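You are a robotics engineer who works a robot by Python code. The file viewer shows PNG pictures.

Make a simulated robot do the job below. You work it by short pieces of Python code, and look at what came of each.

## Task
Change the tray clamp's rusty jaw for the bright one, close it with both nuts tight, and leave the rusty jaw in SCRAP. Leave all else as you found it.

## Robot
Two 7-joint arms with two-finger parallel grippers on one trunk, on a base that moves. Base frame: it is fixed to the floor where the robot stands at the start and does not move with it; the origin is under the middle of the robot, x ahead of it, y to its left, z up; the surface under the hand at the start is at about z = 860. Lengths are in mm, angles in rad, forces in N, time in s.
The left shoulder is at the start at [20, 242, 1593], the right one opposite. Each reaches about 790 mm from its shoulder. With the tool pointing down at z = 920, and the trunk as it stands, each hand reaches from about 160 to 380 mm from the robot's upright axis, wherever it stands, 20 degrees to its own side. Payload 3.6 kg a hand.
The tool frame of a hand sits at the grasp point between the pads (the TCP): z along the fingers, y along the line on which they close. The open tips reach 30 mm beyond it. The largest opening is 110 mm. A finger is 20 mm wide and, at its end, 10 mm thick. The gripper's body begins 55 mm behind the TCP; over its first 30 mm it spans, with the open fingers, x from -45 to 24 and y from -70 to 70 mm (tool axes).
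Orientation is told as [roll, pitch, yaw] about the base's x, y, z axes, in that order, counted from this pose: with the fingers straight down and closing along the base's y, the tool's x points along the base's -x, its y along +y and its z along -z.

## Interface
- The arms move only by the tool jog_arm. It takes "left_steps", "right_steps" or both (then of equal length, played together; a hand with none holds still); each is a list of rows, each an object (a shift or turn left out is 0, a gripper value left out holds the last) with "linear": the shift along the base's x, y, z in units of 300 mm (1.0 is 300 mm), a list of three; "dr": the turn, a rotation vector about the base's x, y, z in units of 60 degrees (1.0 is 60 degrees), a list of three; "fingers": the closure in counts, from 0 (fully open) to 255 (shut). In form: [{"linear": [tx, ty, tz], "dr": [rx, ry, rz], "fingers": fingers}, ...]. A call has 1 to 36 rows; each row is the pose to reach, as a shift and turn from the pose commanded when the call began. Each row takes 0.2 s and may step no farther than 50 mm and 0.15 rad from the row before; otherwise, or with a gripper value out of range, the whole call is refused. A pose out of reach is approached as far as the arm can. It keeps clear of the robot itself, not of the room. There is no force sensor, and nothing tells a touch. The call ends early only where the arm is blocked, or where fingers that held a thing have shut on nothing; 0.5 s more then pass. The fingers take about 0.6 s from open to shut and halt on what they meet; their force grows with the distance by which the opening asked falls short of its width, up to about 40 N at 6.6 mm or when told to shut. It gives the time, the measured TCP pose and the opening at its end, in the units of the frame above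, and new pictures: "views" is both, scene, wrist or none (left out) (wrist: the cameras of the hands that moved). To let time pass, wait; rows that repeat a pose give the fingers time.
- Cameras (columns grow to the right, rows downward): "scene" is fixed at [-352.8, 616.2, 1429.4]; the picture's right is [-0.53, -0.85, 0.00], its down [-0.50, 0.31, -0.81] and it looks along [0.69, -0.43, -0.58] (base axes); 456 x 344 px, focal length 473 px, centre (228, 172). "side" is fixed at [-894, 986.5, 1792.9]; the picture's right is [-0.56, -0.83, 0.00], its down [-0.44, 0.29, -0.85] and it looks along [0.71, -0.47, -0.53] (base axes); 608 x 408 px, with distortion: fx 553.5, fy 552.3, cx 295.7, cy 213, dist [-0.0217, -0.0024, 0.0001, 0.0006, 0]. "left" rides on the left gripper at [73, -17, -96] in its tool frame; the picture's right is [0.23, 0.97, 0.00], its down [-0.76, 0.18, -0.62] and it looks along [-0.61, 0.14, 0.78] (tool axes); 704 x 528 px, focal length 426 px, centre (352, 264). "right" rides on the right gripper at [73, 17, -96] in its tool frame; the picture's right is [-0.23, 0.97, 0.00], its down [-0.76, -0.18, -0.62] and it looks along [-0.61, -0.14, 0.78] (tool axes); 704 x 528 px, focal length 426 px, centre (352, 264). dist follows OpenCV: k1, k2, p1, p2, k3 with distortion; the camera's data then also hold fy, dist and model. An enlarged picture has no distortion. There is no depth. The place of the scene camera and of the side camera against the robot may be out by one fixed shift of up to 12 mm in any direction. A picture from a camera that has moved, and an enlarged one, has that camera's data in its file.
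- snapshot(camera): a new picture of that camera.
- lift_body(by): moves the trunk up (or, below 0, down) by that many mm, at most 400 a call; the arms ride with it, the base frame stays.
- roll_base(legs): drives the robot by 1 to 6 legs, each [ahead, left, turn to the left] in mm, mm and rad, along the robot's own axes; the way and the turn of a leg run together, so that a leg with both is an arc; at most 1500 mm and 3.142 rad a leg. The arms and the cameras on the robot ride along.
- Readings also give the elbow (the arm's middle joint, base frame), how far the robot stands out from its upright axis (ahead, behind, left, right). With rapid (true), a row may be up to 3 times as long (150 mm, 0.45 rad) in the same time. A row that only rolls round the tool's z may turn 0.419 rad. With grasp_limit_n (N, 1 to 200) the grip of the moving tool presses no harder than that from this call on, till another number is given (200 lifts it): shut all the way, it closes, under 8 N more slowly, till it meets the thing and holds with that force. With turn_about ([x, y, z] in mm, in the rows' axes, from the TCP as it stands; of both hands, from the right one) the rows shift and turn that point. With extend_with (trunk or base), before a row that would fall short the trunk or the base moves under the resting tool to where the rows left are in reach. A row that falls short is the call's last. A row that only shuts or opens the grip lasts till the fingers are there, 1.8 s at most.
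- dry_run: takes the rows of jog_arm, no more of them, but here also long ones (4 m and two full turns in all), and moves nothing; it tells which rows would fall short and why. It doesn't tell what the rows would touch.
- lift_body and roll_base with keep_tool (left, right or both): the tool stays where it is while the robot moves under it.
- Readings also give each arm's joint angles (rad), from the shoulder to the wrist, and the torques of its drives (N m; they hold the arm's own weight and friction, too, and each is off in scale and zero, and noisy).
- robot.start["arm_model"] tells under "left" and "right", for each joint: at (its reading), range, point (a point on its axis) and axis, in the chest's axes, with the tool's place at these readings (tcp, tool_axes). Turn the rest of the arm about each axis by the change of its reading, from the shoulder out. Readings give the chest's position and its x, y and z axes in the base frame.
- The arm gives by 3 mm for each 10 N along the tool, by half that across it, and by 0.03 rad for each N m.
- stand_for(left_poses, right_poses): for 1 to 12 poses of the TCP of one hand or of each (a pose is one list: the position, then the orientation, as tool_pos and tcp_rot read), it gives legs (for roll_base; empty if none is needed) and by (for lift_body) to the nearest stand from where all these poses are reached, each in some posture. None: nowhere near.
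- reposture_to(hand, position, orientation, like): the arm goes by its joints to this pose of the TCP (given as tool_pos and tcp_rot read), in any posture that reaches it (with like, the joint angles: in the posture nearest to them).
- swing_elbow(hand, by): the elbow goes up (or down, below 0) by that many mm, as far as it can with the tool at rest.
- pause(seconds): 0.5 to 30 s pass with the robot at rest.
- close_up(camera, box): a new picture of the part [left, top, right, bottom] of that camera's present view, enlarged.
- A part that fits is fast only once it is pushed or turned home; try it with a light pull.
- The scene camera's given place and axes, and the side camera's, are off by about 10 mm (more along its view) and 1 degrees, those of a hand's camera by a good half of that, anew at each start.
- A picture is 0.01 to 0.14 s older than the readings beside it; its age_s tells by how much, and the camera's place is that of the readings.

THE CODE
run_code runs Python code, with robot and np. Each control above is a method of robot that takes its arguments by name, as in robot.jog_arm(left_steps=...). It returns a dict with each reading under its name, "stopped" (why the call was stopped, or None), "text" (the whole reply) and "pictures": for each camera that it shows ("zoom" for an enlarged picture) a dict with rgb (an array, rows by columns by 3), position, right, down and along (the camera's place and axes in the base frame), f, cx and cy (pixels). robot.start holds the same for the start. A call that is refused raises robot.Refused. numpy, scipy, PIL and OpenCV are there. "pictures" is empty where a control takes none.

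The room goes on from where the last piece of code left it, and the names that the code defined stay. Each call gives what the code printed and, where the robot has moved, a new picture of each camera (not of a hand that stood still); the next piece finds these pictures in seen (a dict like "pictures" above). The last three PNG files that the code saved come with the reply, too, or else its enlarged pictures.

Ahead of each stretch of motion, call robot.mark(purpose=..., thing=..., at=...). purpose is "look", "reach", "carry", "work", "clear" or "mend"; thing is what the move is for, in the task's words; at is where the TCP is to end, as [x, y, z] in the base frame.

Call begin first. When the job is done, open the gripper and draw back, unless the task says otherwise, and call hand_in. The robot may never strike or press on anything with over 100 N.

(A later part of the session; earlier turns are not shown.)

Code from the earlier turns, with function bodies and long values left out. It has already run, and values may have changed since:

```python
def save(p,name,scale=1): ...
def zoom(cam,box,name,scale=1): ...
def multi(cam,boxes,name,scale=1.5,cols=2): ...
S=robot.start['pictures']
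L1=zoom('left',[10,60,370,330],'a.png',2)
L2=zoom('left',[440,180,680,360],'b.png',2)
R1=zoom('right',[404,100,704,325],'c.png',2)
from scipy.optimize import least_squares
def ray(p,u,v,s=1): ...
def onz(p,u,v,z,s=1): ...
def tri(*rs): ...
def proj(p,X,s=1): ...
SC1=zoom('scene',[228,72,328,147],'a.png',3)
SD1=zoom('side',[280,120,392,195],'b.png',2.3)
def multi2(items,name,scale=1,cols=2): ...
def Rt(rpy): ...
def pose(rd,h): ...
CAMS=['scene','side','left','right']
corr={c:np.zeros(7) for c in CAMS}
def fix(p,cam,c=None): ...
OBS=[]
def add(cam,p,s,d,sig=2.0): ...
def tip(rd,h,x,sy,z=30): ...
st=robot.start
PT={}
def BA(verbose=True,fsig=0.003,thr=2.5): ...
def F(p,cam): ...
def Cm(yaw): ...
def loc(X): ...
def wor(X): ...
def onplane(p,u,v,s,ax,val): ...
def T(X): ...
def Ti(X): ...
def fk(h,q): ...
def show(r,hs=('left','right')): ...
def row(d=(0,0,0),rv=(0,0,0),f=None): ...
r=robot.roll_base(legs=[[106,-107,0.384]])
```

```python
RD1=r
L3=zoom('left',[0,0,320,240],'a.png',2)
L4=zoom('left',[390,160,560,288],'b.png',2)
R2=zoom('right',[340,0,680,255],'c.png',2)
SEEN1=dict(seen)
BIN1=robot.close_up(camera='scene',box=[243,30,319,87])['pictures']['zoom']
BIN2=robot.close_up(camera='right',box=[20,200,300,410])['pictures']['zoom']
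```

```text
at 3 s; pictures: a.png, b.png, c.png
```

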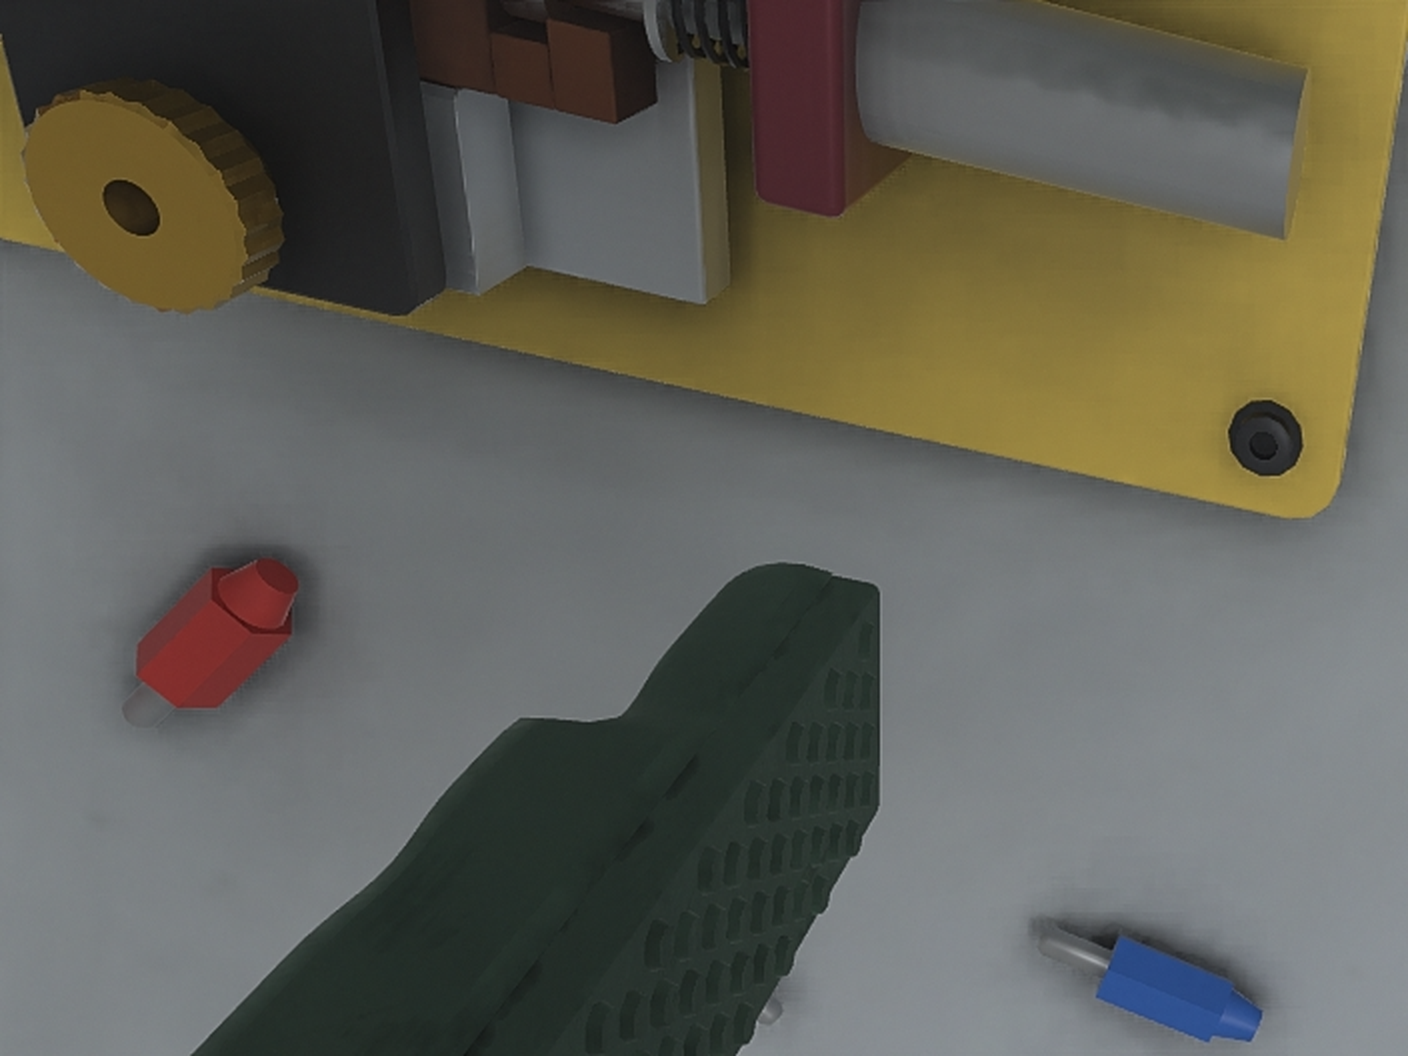

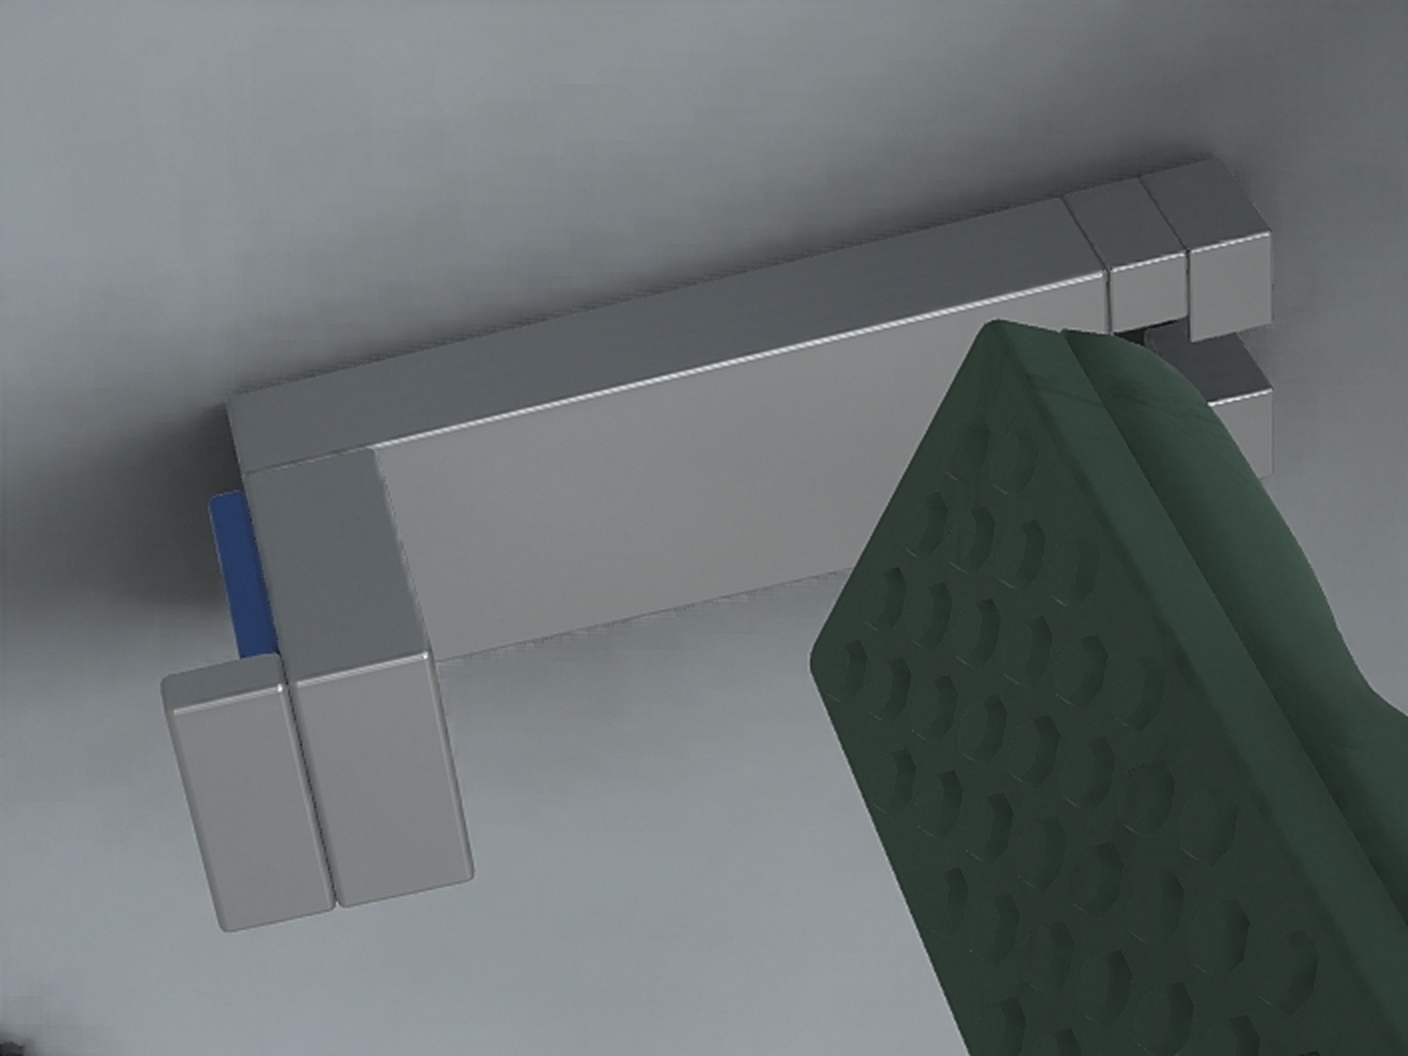

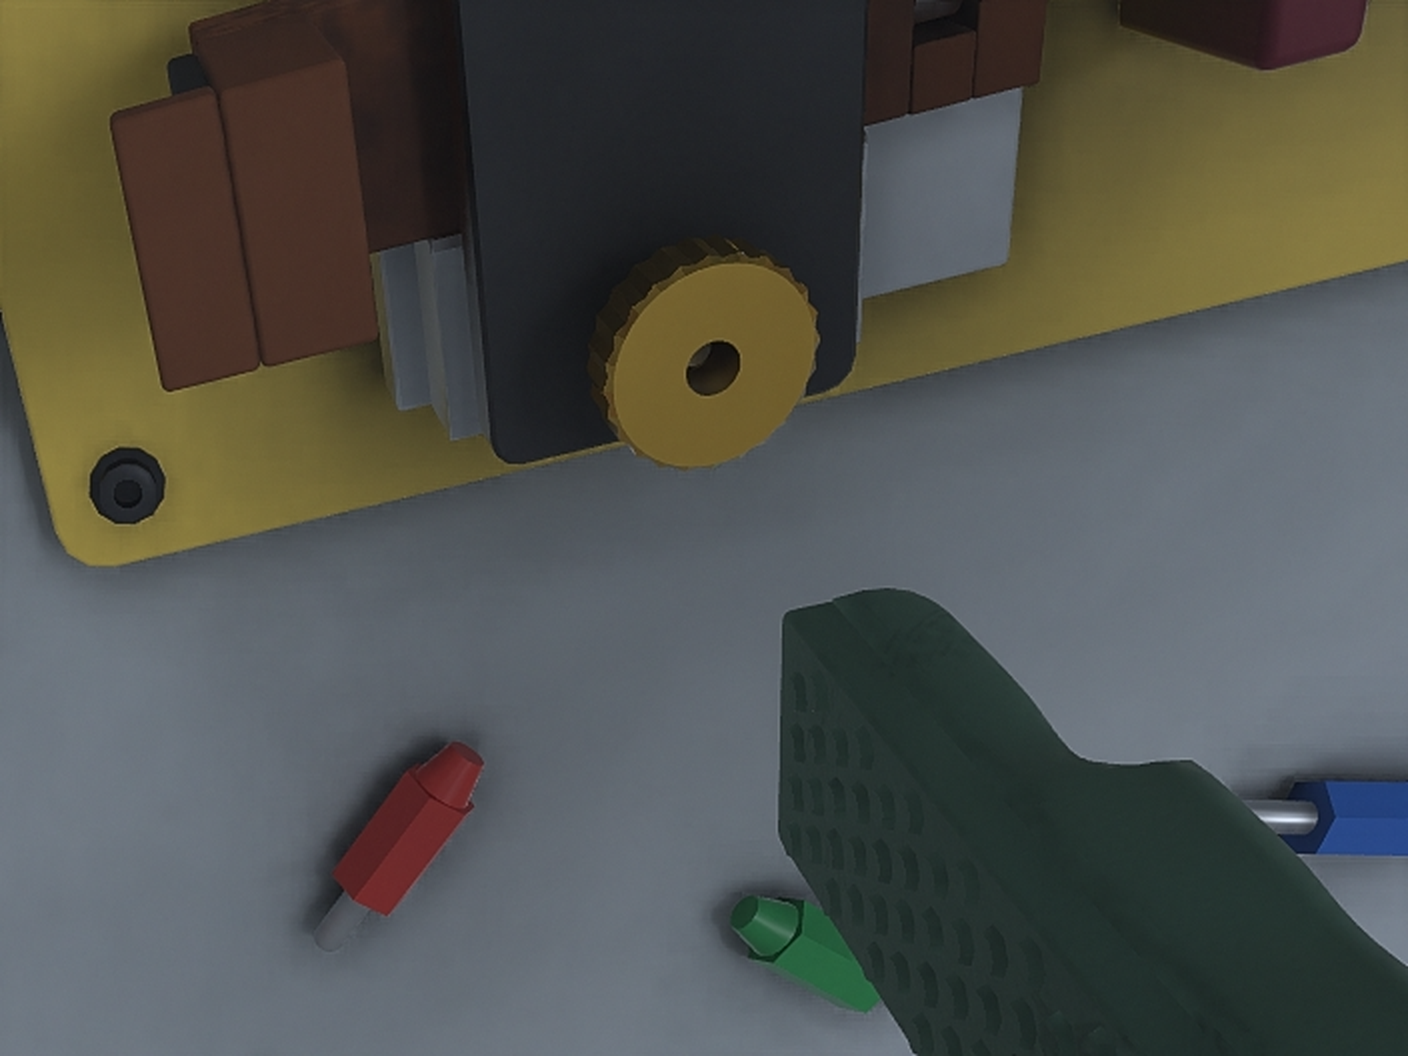

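```python
add('left',L3,2,dict(nF=(131,208),S2=(1263,446),B3=(706,303),RP=(277,577),K1=(615,123),G1=(476,294)))
add('right',R2,2,dict(nF=(713,368),S4=(127,493),B3=(1007,264),J1=(378,339),J2=(164,392),J3=(113,127),J4=(345,60),RP=(465,756),K1=(1039,82),B4=(398,410),G2=(451,440)))
add('right',R1,2,dict(RP=(750,963),B4=(619,802),G2=(681,852)));add('scene',SC1,3,dict(RP=(385,347),K1=(603,486),G1=(535,399)));add('side',SD1,2.3,dict(RP=(415,529)));add('left',L1,2,dict(K1=(804,622),G1=(750,741)))
add('left',L2,2,dict(N1=(195,464),N2=(812,128),N3=(852,184),N4=(921,316),N5=(351,636),N6=(437,746),N7=(288,816),N8=(200,710)),3)
add('left',L4,2,dict(N1=(226,399),N2=(1216,157),N3=(1271,233),N4=(1274,476),N5=(430,654),N6=(475,879),N7=(222,933),N8=(171,713)),4)
BA()
```

```text
scene [ -3.06 -10.5  -12.24] [0.21 0.15 0.01] -0.0004 sd [1.96 2.43 3.68] [0.14 0.1  0.09]
side [ -0.35 -10.62  -9.79] [-0.92 -0.33 -0.77] -0.0004 sd [3.8  4.57 6.82] [0.15 0.12 0.13]
left [-1.05  6.89 -8.13] [ 0.21 -0.45 -0.2 ] -0.0019 sd [0.4  0.44 0.69] [0.11 0.09 0.1 ]
right [ 0.45 -2.46  4.13] [ 0.62 -0.72  0.34] -0.0004 sd [0.46 0.53 0.6 ] [0.18 0.14 0.1 ]
B1 [422.66 -50.06 877.34] [0.53 0.4  0.65]
B2 [ 455.21 -129.28  876.63] [0.62 0.43 0.7 ]
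B3 [500.47 -18.51 875.57] [0.52 0.35 0.71]
B4 [533.04 -98.69 875.  ] [0.67 0.45 1.15]
G1 [510.62 -42.56 892.34] [0.7  0.48 0.92]
G2 [531.53 -93.92 891.57] [0.61 0.43 1.08]
J1 [ 511.08 -115.42  928.11] [0.42 0.29 0.64]
J2 [ 520.72 -139.07  927.82] [0.44 0.3  0.69]
J3 [ 493.47 -149.81  928.61] [0.42 0.3  0.62]
J4 [ 483.7  -125.93  928.68] [0.41 0.3  0.58]
K1 [477.36 -33.02 891.69] [0.47 0.33 0.63]
LA [429.33 -42.47 865.6 ] [0.54 0.4  0.7 ]
LB [415.74 -47.9  865.89] [0.53 0.41 0.68]
LC [401.47  24.19 866.8 ] [0.63 0.43 0.75]
N1 [490.21 202.91 858.8 ] [1.43 1.36 2.86]
N2 [411.27 268.02 856.68] [0.75 1.52 2.39]
N3 [411.12 267.08 873.53] [0.72 1.48 2.22]
N4 [429.49 290.01 873.18] [0.86 1.73 2.36]
N5 [480.38 211.82 909.83] [1.27 1.37 2.32]
N6 [498.29 234.28 909.47] [1.47 1.61 2.44]
N7 [519.3  219.76 907.44] [1.7  1.57 2.57]
N8 [500.53 197.11 908.35] [1.49 1.32 2.45]
RP [594.03 -67.96 860.87] [0.68 0.4  0.92]
S1 [384.73  27.44 870.38] [0.58 0.42 0.72]
S2 [471.52  63.17 869.54] [0.52 0.34 0.78]
S3 [ 466.43 -171.2   869.28] [0.71 0.5  0.78]
nF [510.19 -72.3  921.57] [0.43 0.3  0.58]
nN [458.21 -98.37 919.86] [9.68 8.33 6.3 ]
rms 0.6936326937873294
  out left B1 (744, 322) [-2.84  5.84]
  out left [ 333.85   -2.31 1047.25] (469, 135) [  7.07 -15.92]
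at 3 s; pictures: none, as the robot has not moved
```

```python
def Ry(yawdeg): return Rt([0,0,np.radians(yawdeg)])
CMD={}
def sync(r,hs=('left','right'),yaws=None):
    for h in hs:
        y=np.degrees(r[h+'_tcp_rot'][2])
        if h in CMD: y+=360*np.round((CMD[h][3]-y)/360)
        CMD[h]=np.array(list(r[h+'_tool_pos'])+[y],float)
def path(h,wps,v=40,w=8.0,blend=25,n=None,ease=True):
    P=[CMD[h].copy()]+[np.array(x,float) for x in wps]
    pts=[P[0]]
    for i in range(1,len(P)-1):
        a,b,c=P[i-1],P[i],P[i+1]
        la=max(np.linalg.norm((b-a)[:3]),1e-6);lc=max(np.linalg.norm((c-b)[:3]),1e-6)
        p0=b+(a-b)*min(0.5,blend/la);p2=b+(c-b)*min(0.5,blend/lc)
        for t in np.linspace(0,1,12): pts.append((1-t)**2*p0+2*t*(1-t)*b+t*t*p2)
    pts.append(P[-1]);pts=np.array(pts)
    d=np.diff(pts,axis=0);s=np.r_[0,np.cumsum(np.maximum(np.linalg.norm(d[:,:3],axis=1)/v,np.abs(d[:,3])/w)+1e-9)]
    def wts(n):
        x=np.ones(n)
        if ease and n>=3: x[0]=0.6;x[-1]=0.4
        return x
    m=1
    while wts(m).sum()<s[-1]: m+=1
    if n is not None: m=max(m,n)
    u=np.cumsum(wts(m));u=u/u[-1]*s[-1]
    return np.stack([np.interp(u,s,pts[:,k]) for k in range(4)],1)
def rows(h,Q,f=None):
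    out=[]
    for i,q in enumerate(Q):
        d=np.array(q)-CMD[h]
        fi=f[i] if isinstance(f,(list,np.ndarray)) else f
        out.append(row(d[:3],(0,0,np.radians(d[3])),fi))
    return out
def cnt(gap): return float(np.clip(round(255*(1-gap/110)),0,255))
LOG=[]
def run(left=None,right=None,lf=None,rf=None,dry=False,**kw):
    global r
    a={}
    if left is not None:a['left_steps']=rows('left',left,lf)
    if right is not None:a['right_steps']=rows('right',right,rf)
    if dry: t=robot.dry_run(**a)['text'];print('dry:',t);return 'every row is in reach' in t
    r=robot.jog_arm(**a,**kw)
    odd=[l for l in r['text'].split('\n') if not any(l.startswith(k) for k in ('time','left_','right_','trunk','robot x','stands','chest'))]
    if odd: print('!!',odd)
    if left is not None:CMD['left']=np.array(left[-1],float)
    if right is not None:CMD['right']=np.array(right[-1],float)
    LOG.append({k:v for k,v in r.items() if k!='pictures'})
    return not(r['stopped'] or any('reach' in l or 'block' in l for l in odd))
def mark(p,t,at): robot.mark(purpose=p,thing=t,at=[round(float(x),1) for x in at[:3]])
sync(RD1)
nF=PT['nF'].copy();nN=onz(F(SC1,'scene'),962,300,nF[2],3);print(nN,nF)
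LP=[*Ti([525,-15,1060]),-45]
RP=[nN[0],nN[1],1035,-50]
QL=path('left',[LP]);QR=path('right',[RP],n=len(QL));QL=path('left',[LP],n=len(QR))
if run(QL,QR,dry=True):
    mark('reach','near nut (left hand: bright jaw)',RP)
    run(QL,QR);show(r)
```

```text
[455.54 -95.95 921.57] [510.19 -72.3  921.57]
dry: every row is in reach
!! ["left joints allow a turn about the tool's z of: [2.967, -3.142]", "right joints allow a turn about the tool's z of: [0.873, -6.109]"]
t 6.0 stopped None
left [490.5, 183.6, 1060.9] [0.006, -0.002, -0.785] gap 109.9 elbowT [ 287.9   126.89 1337.7 ]
   q [0.564, 0.115, -0.817, 0.991, 0.963, -1.613, -0.096] tq [14.75, -1.03, 1.35, 4.81, -0.3, -0.14, 0.07]
right [453.7, -96.5, 1035.5] [-0.001, 0.0, -0.871] gap 110.0 elbowT [ 226.84 -479.92 1325.4 ]
   q [0.405, 0.445, -1.19, 1.515, 1.014, -1.548, 2.712] tq [9.55, 0.25, 4.06, 4.5, 0.09, -0.09, -0.02]
base [123.2, -86.8, 0.381] out [511.0, 317.0, 334.0, 427.0] chest [125.1, -88.5, 1591.3]
at 6 s; pictures: scene, right, left, side
```

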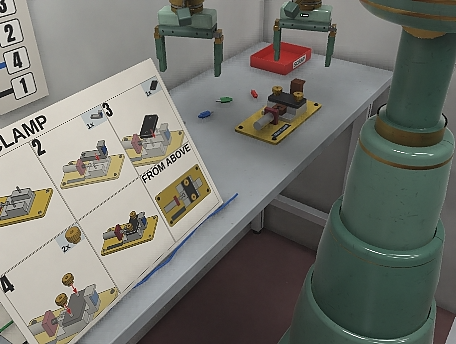

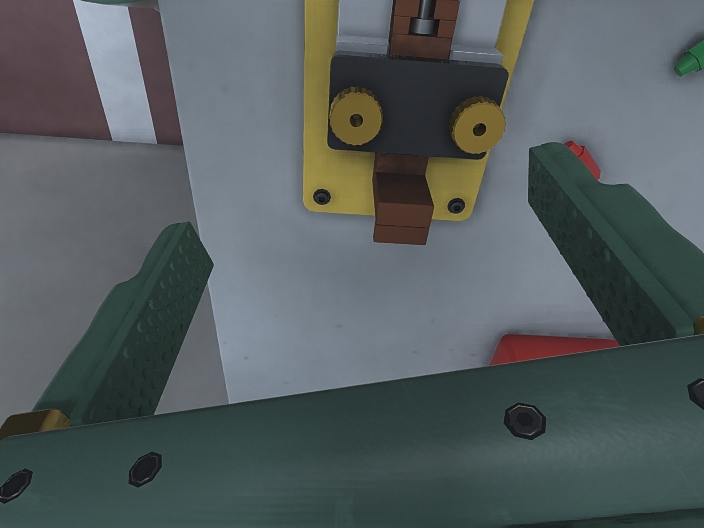

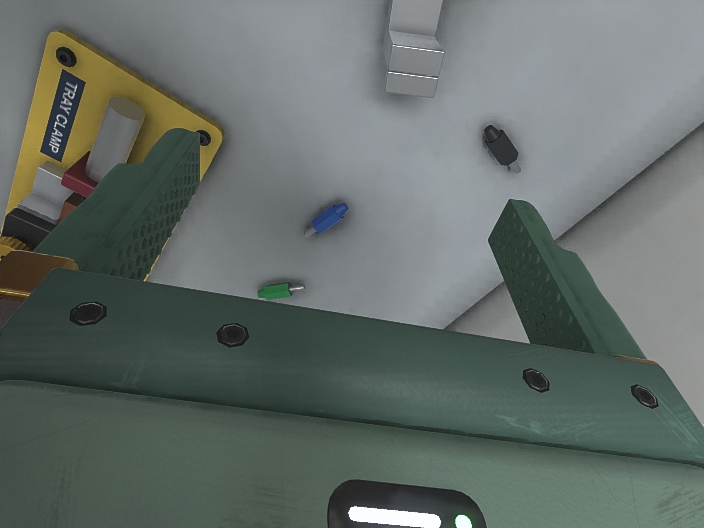

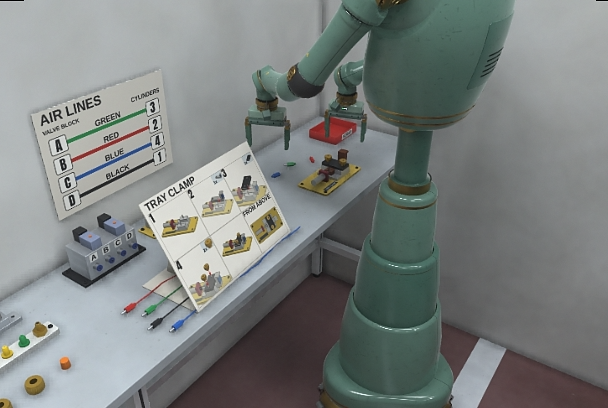

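```python
RD2=r
R3=zoom('right',[250,0,590,255],'a.png',2)
L5=zoom('left',[0,0,460,345],'b.png',2)
SC3=zoom('scene',[145,0,345,150],'c.png',3)
L6=robot.close_up(camera='left',box=[350,0,550,150])['pictures']['zoom']
R3b=robot.close_up(camera='right',box=[370,0,488,88])['pictures']['zoom']
mark('reach','near nut',CMD['right'])
r=robot.lift_body(by=-240,keep_tool='both');show(r);print([l for l in r['text'].split('\n') if 'reach' in l or 'allow' in l])
```

```text
t 8.2 stopped None
left [491.2, 183.6, 1061.0] [0.005, -0.004, -0.785] gap 109.9 elbowT [ 287.19  157.16 1224.9 ]
   q [0.576, 0.199, -0.723, 1.447, 1.276, -2.185, 0.283] tq [16.1, -0.9, 2.26, 4.66, -0.15, -0.18, 0.0]
right [456.0, -95.5, 1035.4] [-0.001, 0.001, -0.87] gap 110.0 elbowT [ 226.06 -499.99 1216.1 ]
   q [0.401, 0.515, -1.007, 1.93, 1.314, -2.079, 3.007] tq [9.2, 0.17, 4.08, 4.76, -0.08, -0.01, 0.04]
base [123.2, -86.8, 0.381] out [510.0, 317.0, 359.0, 446.0] chest [126.0, -85.8, 1472.9]
['right hand out of reach, approached as far as the arm can: row 1']
at 8 s; pictures: scene, side, a.png, b.png, c.png
```

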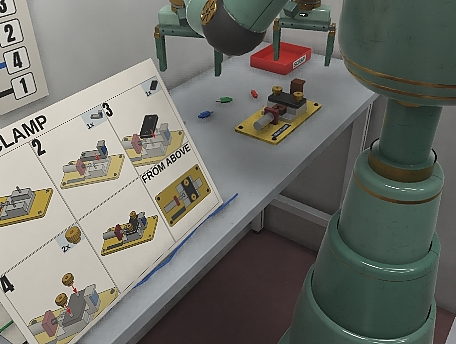

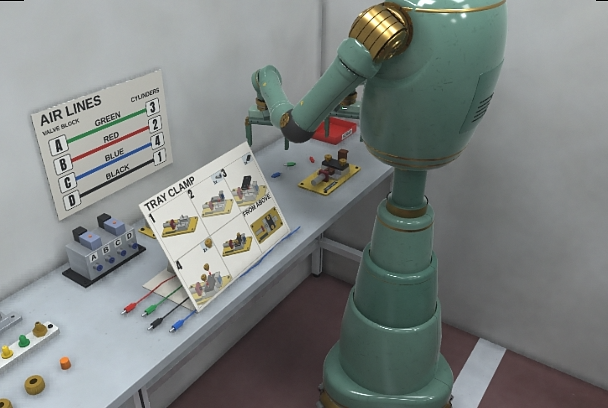

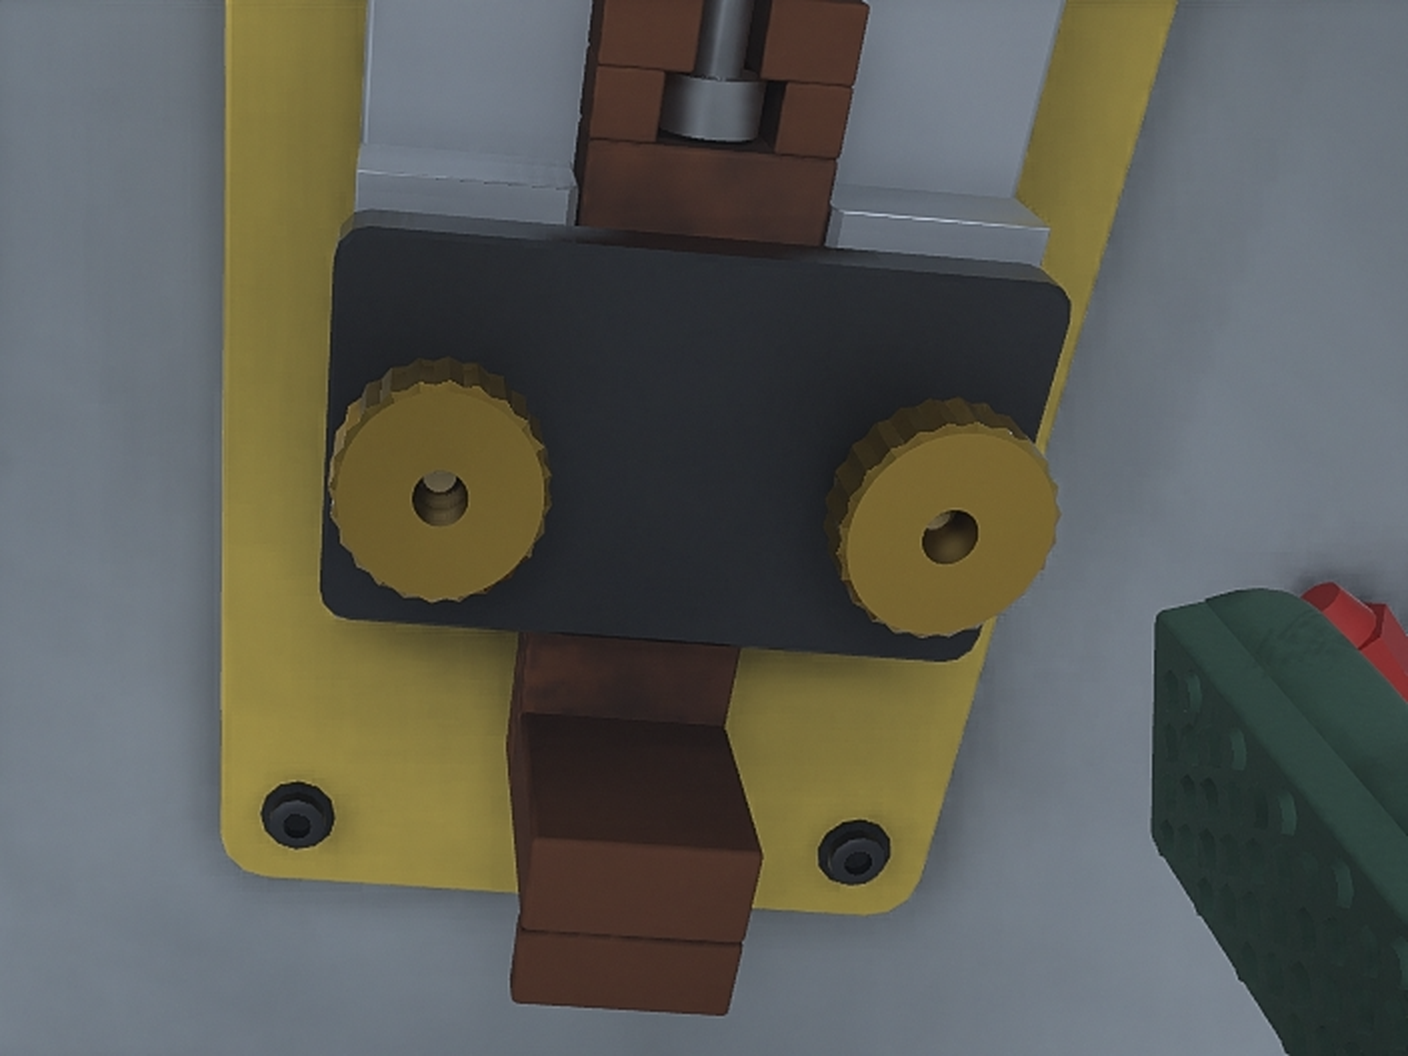

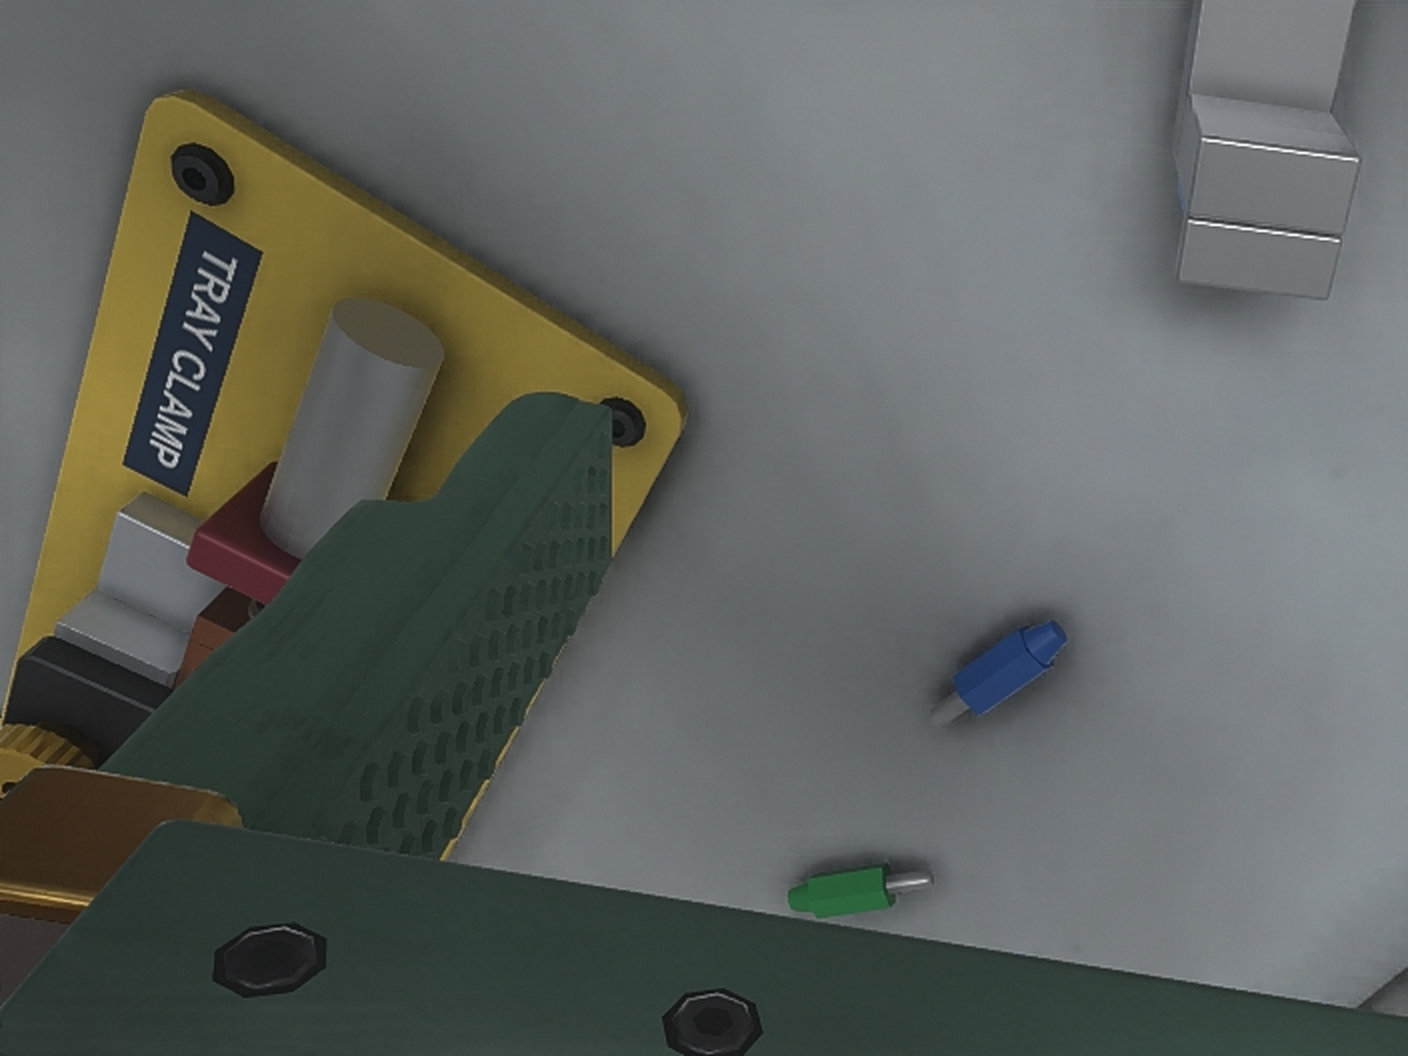

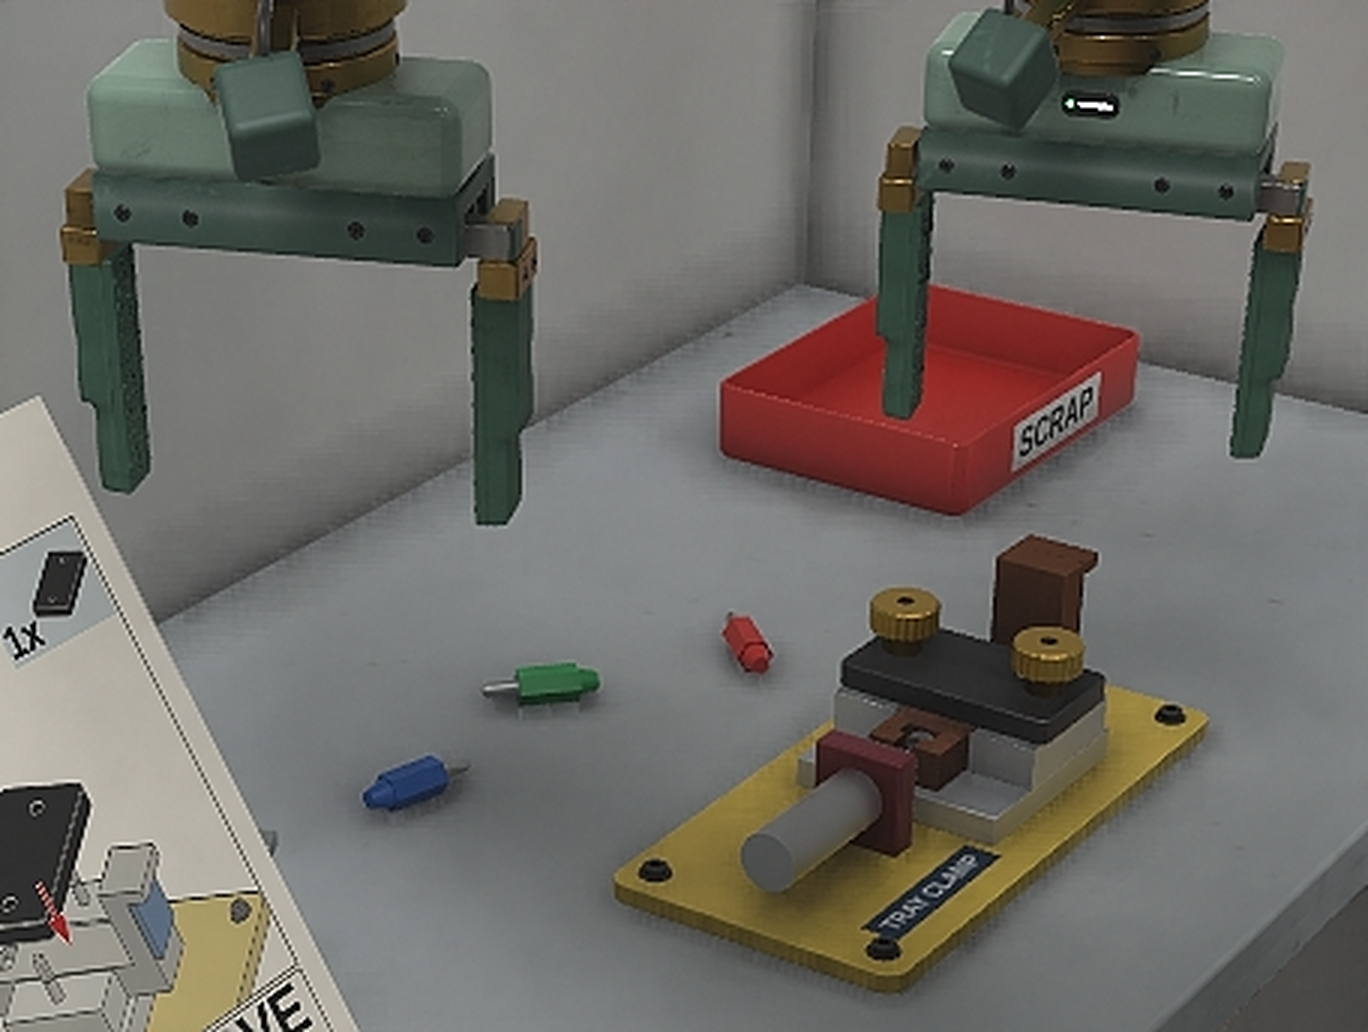

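```python
def rd(): 
    x=robot.snapshot(camera='scene');return x
x=rd();print(x['text'])
print(R3['position'],pose(RD2,'right')[0]+pose(RD2,'right')[1]@[73,17,-96])
add('right',R3,2,dict(nN=(440,498),nF=(950,536.5),S3=(296,825),S4=(858,862),J4=(533,838),J1=(762,853),J2=(727,1016),J3=(512,1001),G1=(1048,229),G3=(358,170)))
add('left',L5,2,dict(S1=(194,179),S2=(618,427),LA=(186,495),LB=(122,464),LC=(263,252),LD=(191,211),B1=(120,512),G3=(56,623),N5=(1201,138),N6=(1360,157),N7=(1328,299),N8=(1179,281)))
add('left',L1,2,dict(LD=(1129,214)));add('scene',SC1,3,dict(G3=(932,518)));add('side',SD1,2.3,dict(G3=(765,643),G1=(512,565)));add('right',R1,2,dict(G3=(866,295)))
from scipy.sparse import lil_matrix
def ekey(cam,p): return (cam,)+tuple(np.round(np.array(p['position'])/0.1).astype(int))
START={ekey(c,S[c]) for c in ('left','right')}
STARTPTS={tuple(np.round(tip(st,h,x,s),3)) for h in('left','right') for x in(10,-10) for s in(1,-1)}
EP={}
def BA(verbose=True,fsig=0.002,thr=2.5,odo=(3,3,0.3,0.004)):
    names=sorted({o[3] for o in OBS if isinstance(o[3],str)})
    names=[n for n in names if sum(1 for o in OBS if isinstance(o[3],str) and o[3]==n)>1]
    obs=[o for o in OBS if not isinstance(o[3],str) or o[3] in names]
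    for n in names:
        if n not in PT: PT[n]=tri(*[ray(fix(o[1],o[0]),o[4],o[5],o[2]) for o in obs if isinstance(o[3],str) and o[3]==n])[0]
    eps=sorted({ekey(o[0],o[1]) for o in obs if o[0] in('left','right') and isinstance(o[3],str)})
    ne=len(eps);n0=32+6*ne
    pri=np.array([12,12,18,.017,.017,.017,fsig]*2+[5,5,7,.01,.01,.01,fsig]*2+list(odo)+[.15,.15,.15,.0006,.0006,.0006]*ne)
    x0=np.concatenate([corr[c] for c in CAMS]+[np.zeros(4+6*ne)]+[PT[n] for n in names])
    idx={n:i for i,n in enumerate(names)}
    groups={}
    for o in obs: groups.setdefault((id(o[1]),isinstance(o[3],str)),[]).append(o)
    G=[]
    for (i,named),g in groups.items():
        cam,p,s=g[0][:3]
        G.append((cam,p,s,named,[idx[o[3]] for o in g] if named else np.array([o[3] for o in g]),np.array([o[4:6] for o in g]),np.array([[o[6]] for o in g]),ekey(cam,p),(not named) and tuple(np.round(g[0][3],3)) in STARTPTS))
    obs=[o for g in groups.values() for o in g]
    def res(x):
        cs={c:x[7*i:7*i+7] for i,c in enumerate(CAMS)};P=x[n0:].reshape(-1,3);od=x[28:32];Ro=Cm(od[3]);E=x[32:n0].reshape(-1,6)
        out=[]
        for cam,p,s,named,I,uv,sg,k,stp in G:
            c=cs[cam].copy();X=P[I] if named else I
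            if cam in('left','right'):
                if named:
                    c[:6]+=E[eps.index(k)]
                    if k in START: X=(X-od[:3])@Ro
            elif stp: X=X@Ro.T+od[:3]
            out.append(((proj(fix(p,cam,c),X,s)-uv)/sg).ravel())
        return np.concatenate(out+[x[:n0]/pri])
    rr=least_squares(res,x0,x_scale=np.concatenate([pri,np.ones(3*len(names))]),loss='soft_l1',f_scale=2)
    sd=np.sqrt(np.diag(np.linalg.inv(rr.jac.T@rr.jac)))
    for i,c in enumerate(CAMS): corr[c]=rr.x[7*i:7*i+7]; print(c,corr[c][:3],np.degrees(corr[c][3:6]),round(corr[c][6],4),'sd',sd[7*i:7*i+3],np.degrees(sd[7*i+3:7*i+6]))
    print('odo',rr.x[28:31],np.degrees(rr.x[31]),'max epoch z',np.abs(rr.x[32:n0]/pri[32:]).max())
    for n in names:
        PT[n]=rr.x[n0:].reshape(-1,3)[idx[n]]
        if verbose is True or (verbose and n in verbose): print(n,PT[n],sd[n0:].reshape(-1,3)[idx[n]],'loc',loc(PT[n]))
    f=res(rr.x)[:2*len(obs)].reshape(-1,2)
    print('rms',np.sqrt((f**2).mean()))
    for o,e in zip(obs,f):
        if np.linalg.norm(e)>thr: print('  out',o[0],o[3],o[4:6],e*o[6])
BA()
```

```text
taken
[ 422.3  -29.6 1131. ] [ 419.76  -29.65 1131.48]
scene [  1.4   -7.13 -17.15] [ 0.37 -0.13  0.11] -0.0001 sd [2.34 2.35 3.36] [0.14 0.12 0.1 ]
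side [  7.67  -6.25 -17.12] [-0.79 -0.61 -0.65] -0.0003 sd [4.35 4.52 6.21] [0.15 0.13 0.13]
left [-1.66  6.06 -8.78] [-0.09 -0.24 -0.13] 0.0002 sd [0.44 0.46 0.6 ] [0.13 0.11 0.09]
right [-0.83 -3.15  4.02] [ 0.29 -0.31  0.24] 0.0001 sd [0.47 0.43 0.49] [0.14 0.14 0.1 ]
odo [-0.42 -0.48  0.01] -0.019353052422993598 max epoch z 2.6144552883066883
B1 [423.04 -49.69 877.18] [0.37 0.36 0.64] loc [-41.27  51.23 877.18]
B2 [ 455.89 -129.1   876.59] [0.5  0.41 0.74] loc [-40.56 -34.7  876.59]
B3 [500.76 -17.77 876.12] [0.36 0.32 0.78] loc [ 42.75  51.71 876.12]
B4 [533.58 -97.99 875.86] [0.57 0.45 1.21] loc [ 43.12 -34.96 875.86]
G1 [510.67 -41.74 893.17] [0.4  0.29 0.78] loc [ 42.96  25.77 893.17]
G2 [531.94 -93.31 892.46] [0.54 0.43 1.13] loc [ 43.36 -30.01 892.46]
G3 [432.91 -73.39 893.75] [0.35 0.32 0.62] loc [-41.    25.55 893.75]
J1 [ 511.53 -115.02  928.62] [0.31 0.28 0.66] loc [ 16.31 -42.49 928.62]
J2 [ 521.3  -138.7   928.46] [0.34 0.31 0.69] loc [ 16.49 -68.11 928.46]
J3 [ 493.99 -149.59  928.99] [0.32 0.32 0.63] loc [-12.9  -67.97 928.99]
J4 [ 484.14 -125.81  929.09] [0.3  0.3  0.61] loc [-13.13 -42.24 929.09]
K1 [477.66 -32.48 892.08] [0.32 0.3  0.69] loc [ 15.82  46.73 892.08]
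LA [429.49 -42.05 865.69] [0.37 0.36 0.68] loc [-32.43  55.89 865.69]
LB [415.94 -47.58 865.91] [0.37 0.37 0.66] loc [-47.06  55.85 865.91]
LC [402.02  24.47 866.44] [0.42 0.41 0.68] loc [-32.98 127.86 866.44]
LD [388.3   19.12 866.94] [0.42 0.49 0.92] loc [-47.7  128.04 866.94]
N1 [491.43 203.92 858.67] [1.55 1.47 2.91] loc [117.15 260.76 858.67]
N2 [412.39 269.68 855.9 ] [0.96 1.79 2.61] loc [ 68.5  351.33 855.9 ]
N3 [412.19 268.69 872.79] [0.91 1.71 2.39] loc [ 67.94 350.49 872.79]
N4 [430.65 291.74 872.62] [1.07 2.   2.55] loc [ 93.69 364.95 872.62]
N5 [481.74 213.   909.28] [0.51 0.44 0.97] loc [111.56 272.8  909.28]
N6 [500.03 236.02 908.53] [0.56 0.49 1.07] loc [137.15 287.29 908.53]
N7 [520.18 220.37 908.  ] [0.59 0.49 1.07] loc [149.97 265.24 908.  ]
N8 [501.45 197.56 908.86] [0.54 0.43 0.98] loc [124.06 251.1  908.86]
RP [594.43 -66.8  861.94] [0.56 0.38 1.03] loc [111.23 -28.84 861.94]
S1 [385.15  27.61 870.09] [0.41 0.41 0.66] loc [-47.44 137.09 870.09]
S2 [472.44  63.68 869.4 ] [0.41 0.33 0.76] loc [ 47.   137.84 869.4 ]
S3 [ 467.14 -170.87  869.13] [0.47 0.45 0.76] loc [-45.78 -77.64 869.13]
S4 [ 554.67 -135.3   867.92] [0.56 0.47 1.4 ] loc [ 48.71 -77.46 867.92]
nF [510.53 -71.81 921.96] [0.3  0.26 0.64] loc [ 31.57  -2.05 921.96]
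nN [454.81 -94.67 922.51] [0.36 0.36 0.66] loc [-28.66  -2.38 922.51]
rms 0.6251949509132785
  out left B1 (744, 322) [-2.55  5.82]
  out left [ 333.85   -2.31 1047.25] (469, 135) [  7.64 -13.19]
at 8 s; pictures: none, as the robot has not moved
```

```python
import inspect
LEVEL=[['S1','S2','S3','S4'],['nN','nF'],['J1','J2','J3','J4'],['B1','B2','B3','B4'],['G1','G2','G3'],['LA','LB','LC','LD'],['N5','N6','N7','N8'],['N3','N4'],['N1','N2']]
def BA(verbose=True,fsig=0.002,thr=2.5,epn=(.3,.001),fw=1.0):
    names=sorted({o[3] for o in OBS if isinstance(o[3],str)})
    names=[n for n in names if sum(1 for o in OBS if isinstance(o[3],str) and o[3]==n)>1]
    obs=[o for o in OBS if not isinstance(o[3],str) or o[3] in names]
    for n in names:
        if n not in PT: PT[n]=tri(*[ray(fix(o[1],o[0]),o[4],o[5],o[2]) for o in obs if isinstance(o[3],str) and o[3]==n])[0]
    eps=sorted({ekey(o[0],o[1]) for o in obs if o[0] in('left','right') and isinstance(o[3],str)})
    ne=len(eps);n0=28+6*ne
    pri=np.array([12,12,18,.017,.017,.017,fsig]*2+[5,5,7,.01,.01,.01,fsig]*2+([epn[0]]*3+[epn[1]]*3)*ne)
    x0=np.concatenate([corr[c] for c in CAMS]+[np.zeros(6*ne)]+[PT[n] for n in names])
    idx={n:i for i,n in enumerate(names)}
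    groups={}
    for o in obs: groups.setdefault((id(o[1]),isinstance(o[3],str)),[]).append(o)
    G=[]
    for (i,named),g in groups.items():
        cam,p,s=g[0][:3]
        G.append((cam,p,s,named,[idx[o[3]] for o in g] if named else np.array([o[3] for o in g]),np.array([o[4:6] for o in g]),np.array([[o[6]*(1 if named else fw)] for o in g]),ekey(cam,p)))
    obs=[o for g in groups.values() for o in g]
    LV=[[idx[n] for n in l if n in idx] for l in LEVEL]
    def res(x):
        cs={c:x[7*i:7*i+7] for i,c in enumerate(CAMS)};P=x[n0:].reshape(-1,3);E=x[28:n0].reshape(-1,6)
        out=[]
        for cam,p,s,named,I,uv,sg,k in G:
            c=cs[cam].copy();X=P[I] if named else I
            if cam in('left','right') and named: c[:6]+=E[eps.index(k)]
            out.append(((proj(fix(p,cam,c),X,s)-uv)/sg).ravel())
        return np.concatenate(out+[x[:n0]/pri]+[(P[l,2]-P[l,2].mean())/0.12 for l in LV if len(l)>1])
    rr=least_squares(res,x0,x_scale=np.concatenate([pri,np.ones(3*len(names))]),loss='soft_l1',f_scale=2)
    sd=np.sqrt(np.diag(np.linalg.inv(rr.jac.T@rr.jac)))
    for i,c in enumerate(CAMS): corr[c]=rr.x[7*i:7*i+7]; print(c,corr[c][:3],np.degrees(corr[c][3:6]),round(corr[c][6],4),'sd',sd[7*i:7*i+3],np.degrees(sd[7*i+3:7*i+6]))
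    if verbose is True:
        for k,e in zip(eps,rr.x[28:n0].reshape(-1,6)): print(k[0],np.array(k[1:])/10,e[:3],e[3:]*1000)
    for n in names:
        PT[n]=rr.x[n0:].reshape(-1,3)[idx[n]]
        if verbose is True or (verbose and n in verbose): print(n,PT[n],sd[n0:].reshape(-1,3)[idx[n]],'loc',loc(PT[n]))
    f=res(rr.x)[:2*len(obs)].reshape(-1,2)
    print('rms',np.sqrt((f**2).mean()))
    for o,e in zip(obs,f):
        if np.linalg.norm(e)>thr: print('  out',o[0],o[3],o[4:6],e*o[6])
def camtool(rdg,h,p):
    P,R=pose(rdg,h);return R.T@(p['position']-P),R.T@np.stack([p['right'],p['down'],p['along']],1)
np.set_printoptions(precision=4)
for h in('left','right'):
    print(h,*camtool(st,h,S[h]));print(camtool(RD1,h,SEEN1[h])[0]);print(camtool(r,h,robot.snapshot(camera=h)['pictures'][h])[0])
np.set_printoptions(precision=2)
BA()
```

```text
left [ 73.0835 -16.4774 -95.7165] [[ 0.2279 -0.7607 -0.6078]
 [ 0.9737  0.1782  0.1422]
 [ 0.0001 -0.6242  0.7812]]
[ 74.0218 -14.6342 -96.826 ]
[ 73.7942 -18.7873 -97.4911]
right [ 71.9035  16.5068 -96.6052] [[-0.2268 -0.7617 -0.607 ]
 [ 0.974  -0.1781 -0.1402]
 [-0.0014 -0.623   0.7822]]
[ 71.9165  16.6868 -95.9449]
[ 73.0235  15.5044 -97.2426]
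scene [ -0.72  -2.66 -11.95] [ 0.7  -0.05  0.28] -0.0001 sd [1.94 1.88 3.04] [0.11 0.1  0.08]
side [  4.47   1.89 -10.  ] [-0.49 -0.53 -0.49] -0.0002 sd [3.82 3.89 5.83] [0.13 0.12 0.12]
left [-1.29  5.38 -8.85] [-0.36 -0.36 -0.07] 0.0001 sd [0.45 0.48 0.57] [0.14 0.12 0.1 ]
right [-1.37 -3.52  3.82] [ 0.15 -0.1   0.34] -0.0002 sd [0.45 0.41 0.49] [0.13 0.13 0.1 ]
left [ 270.8   36.1 1173. ] [-0.12 -0.09 -0.09] [ 0.43 -0.24 -0.01]
left [ 362.    47.9 1172.2] [-0.5   0.09 -0.18] [-0.13 -1.61 -0.85]
left [ 426.   223.3 1157.5] [0.17 0.03 0.22] [-0.3   0.96  0.56]
right [ 282.1 -191.5 1154.2] [-0.18  0.05  0.02] [-0.05 -0.34 -0.35]
right [ 422.3  -29.6 1131. ] [-0.3  -0.09 -0.1 ] [ 0.25 -0.76 -0.33]
right [ 458.8 -160.9 1152.5] [ 0.62  0.13 -0.08] [-0.28  1.14  0.6 ]
B1 [423.45 -49.01 878.46] [0.4  0.36 0.58] loc [-40.63  51.71 878.46]
B2 [ 455.92 -128.26  878.41] [0.48 0.39 0.59] loc [-40.21 -33.94 878.41]
B3 [500.49 -17.27 878.41] [0.46 0.37 0.6 ] loc [ 42.68  52.27 878.41]
B4 [533.   -97.25 878.42] [0.53 0.41 0.6 ] loc [ 42.87 -34.07 878.42]
G1 [510.42 -41.37 895.1 ] [0.44 0.33 0.58] loc [ 42.86  26.21 895.1 ]
G2 [531.26 -92.72 895.09] [0.5  0.4  0.59] loc [ 42.95 -29.21 895.09]
G3 [433.19 -72.83 895.12] [0.37 0.31 0.57] loc [-40.52  25.97 895.12]
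J1 [ 511.1  -114.3   930.48] [0.39 0.31 0.52] loc [ 16.18 -41.66 930.48]
J2 [ 520.75 -137.86  930.46] [0.42 0.33 0.52] loc [ 16.3  -67.12 930.46]
J3 [ 493.77 -148.74  930.51] [0.38 0.33 0.52] loc [-12.8  -67.11 930.51]
J4 [ 483.99 -125.08  930.52] [0.36 0.31 0.51] loc [-13.   -41.5  930.52]
K1 [477.52 -31.95 893.98] [0.42 0.33 0.61] loc [ 15.89  47.27 893.98]
LA [429.8  -41.38 867.39] [0.4  0.36 0.57] loc [-31.89  56.4  867.39]
LB [416.34 -46.89 867.41] [0.39 0.36 0.57] loc [-46.43  56.34 867.41]
LC [402.82  24.77 867.44] [0.42 0.38 0.57] loc [-32.13 127.84 867.44]
LD [389.12  19.4  867.43] [0.44 0.44 0.58] loc [-46.84 128.   867.43]
N1 [493.28 204.58 858.15] [1.25 1.12 2.14] loc [119.1  260.67 858.15]
N2 [413.27 268.59 858.14] [0.89 1.49 2.14] loc [ 68.9  349.99 858.14]
N3 [413.32 268.44 873.75] [0.86 1.39 1.94] loc [ 68.9  349.83 873.75]
N4 [431.76 291.35 873.75] [0.96 1.53 1.94] loc [ 94.57 364.17 873.75]
N5 [482.59 212.85 909.99] [0.53 0.47 0.87] loc [112.29 272.34 909.99]
N6 [500.6  235.55 909.98] [0.57 0.52 0.87] loc [137.5  286.65 909.98]
N7 [520.43 219.79 909.97] [0.6  0.51 0.87] loc [149.98 264.61 909.97]
N8 [502.1  197.32 909.98] [0.55 0.46 0.87] loc [124.57 250.64 909.98]
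RP [593.46 -66.14 864.84] [0.67 0.43 0.87] loc [110.58 -27.86 864.84]
S1 [385.98  27.96 871.01] [0.4  0.37 0.58] loc [-46.54 137.1  871.01]
S2 [472.9   63.74 870.98] [0.46 0.37 0.58] loc [ 47.45 137.72 870.98]
S3 [ 467.18 -169.88  870.98] [0.46 0.42 0.58] loc [-45.37 -76.74 870.98]
S4 [ 553.85 -134.16  870.98] [0.54 0.45 0.59] loc [ 48.37 -76.09 870.98]
nF [510.12 -71.26 923.77] [0.4  0.31 0.53] loc [ 31.39  -1.39 923.77]
nN [454.83 -94.13 923.79] [0.38 0.35 0.54] loc [-28.44  -1.88 923.79]
rms 0.6080962475734455
  out left B1 (744, 322) [-1.95  5.96]
at 8 s; pictures: none, as the robot has not moved
```

```python
r0_=r
r=robot.pause(seconds=0.5);show(r)
for h in('left','right'):
    p=robot.snapshot(camera=h)['pictures'][h];print(p['position'],camtool(r,h,p)[0])
def fkw(r,h):
    P,R,_=fk(h,r[h+'_joint angles']);A=np.array(r['chest axes']).T
    return A@P+np.array(r['chest position'])
for x in (st,RD1,RD2,r0_,r):
    print([fkw(x,h)-x[h+'_tool_pos'] for h in('left','right')],x['chest axes'][2],x['chest position'])
```

```text
t 8.7 stopped None
left [492.0, 184.0, 1060.6] [0.005, -0.002, -0.785] gap 109.9 elbowT [ 293.55  155.02 1221.6 ]
   q [0.578, 0.197, -0.724, 1.442, 1.272, -2.182, 0.279] tq [15.64, -1.61, 2.03, 4.74, -0.23, -0.1, 0.0]
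right [454.9, -94.7, 1035.4] [-0.001, 0.001, -0.872] gap 110.0 elbowT [ 226.06 -499.99 1216.1 ]
   q [0.403, 0.515, -1.009, 1.929, 1.311, -2.077, 3.007] tq [10.08, 0.81, 4.36, 4.86, -0.02, 0.07, 0.05]
base [123.2, -86.8, 0.381] out [511.0, 317.0, 358.0, 446.0] chest [126.2, -85.8, 1473.2]
[ 426.3  223.2 1158.5] [ 73.99 -18.22 -98.14]
[ 421.8  -28.  1131.9] [ 72.46  17.47 -96.45]
[array([ 1.  , -0.51, -0.45]), array([ 0.77, -1.53, -0.65])] [0.0013, -0.0001, 1.0] [1.6, -0.1, 1592.2]
[array([-0.38, -0.57,  1.28]), array([ 0.55, -0.86,  0.66])] [0.002, 0.0002, 1.0] [126.5, -88.3, 1592.3]
[array([ 1.06, -1.32,  0.29]), array([ 2.05, -0.52, -0.17])] [0.0012, 0.0002, 1.0] [125.1, -88.5, 1591.3]
[array([-1.41, -0.41,  1.77]), array([-2.59, -0.34,  0.42])] [0.0083, 0.0034, 1.0] [126.0, -85.8, 1472.9]
[array([-1.18, -0.71,  2.08]), array([-0.63, -0.87,  0.64])] [0.0084, 0.0034, 1.0] [126.2, -85.8, 1473.2]
at 9 s; pictures: scene, side
```

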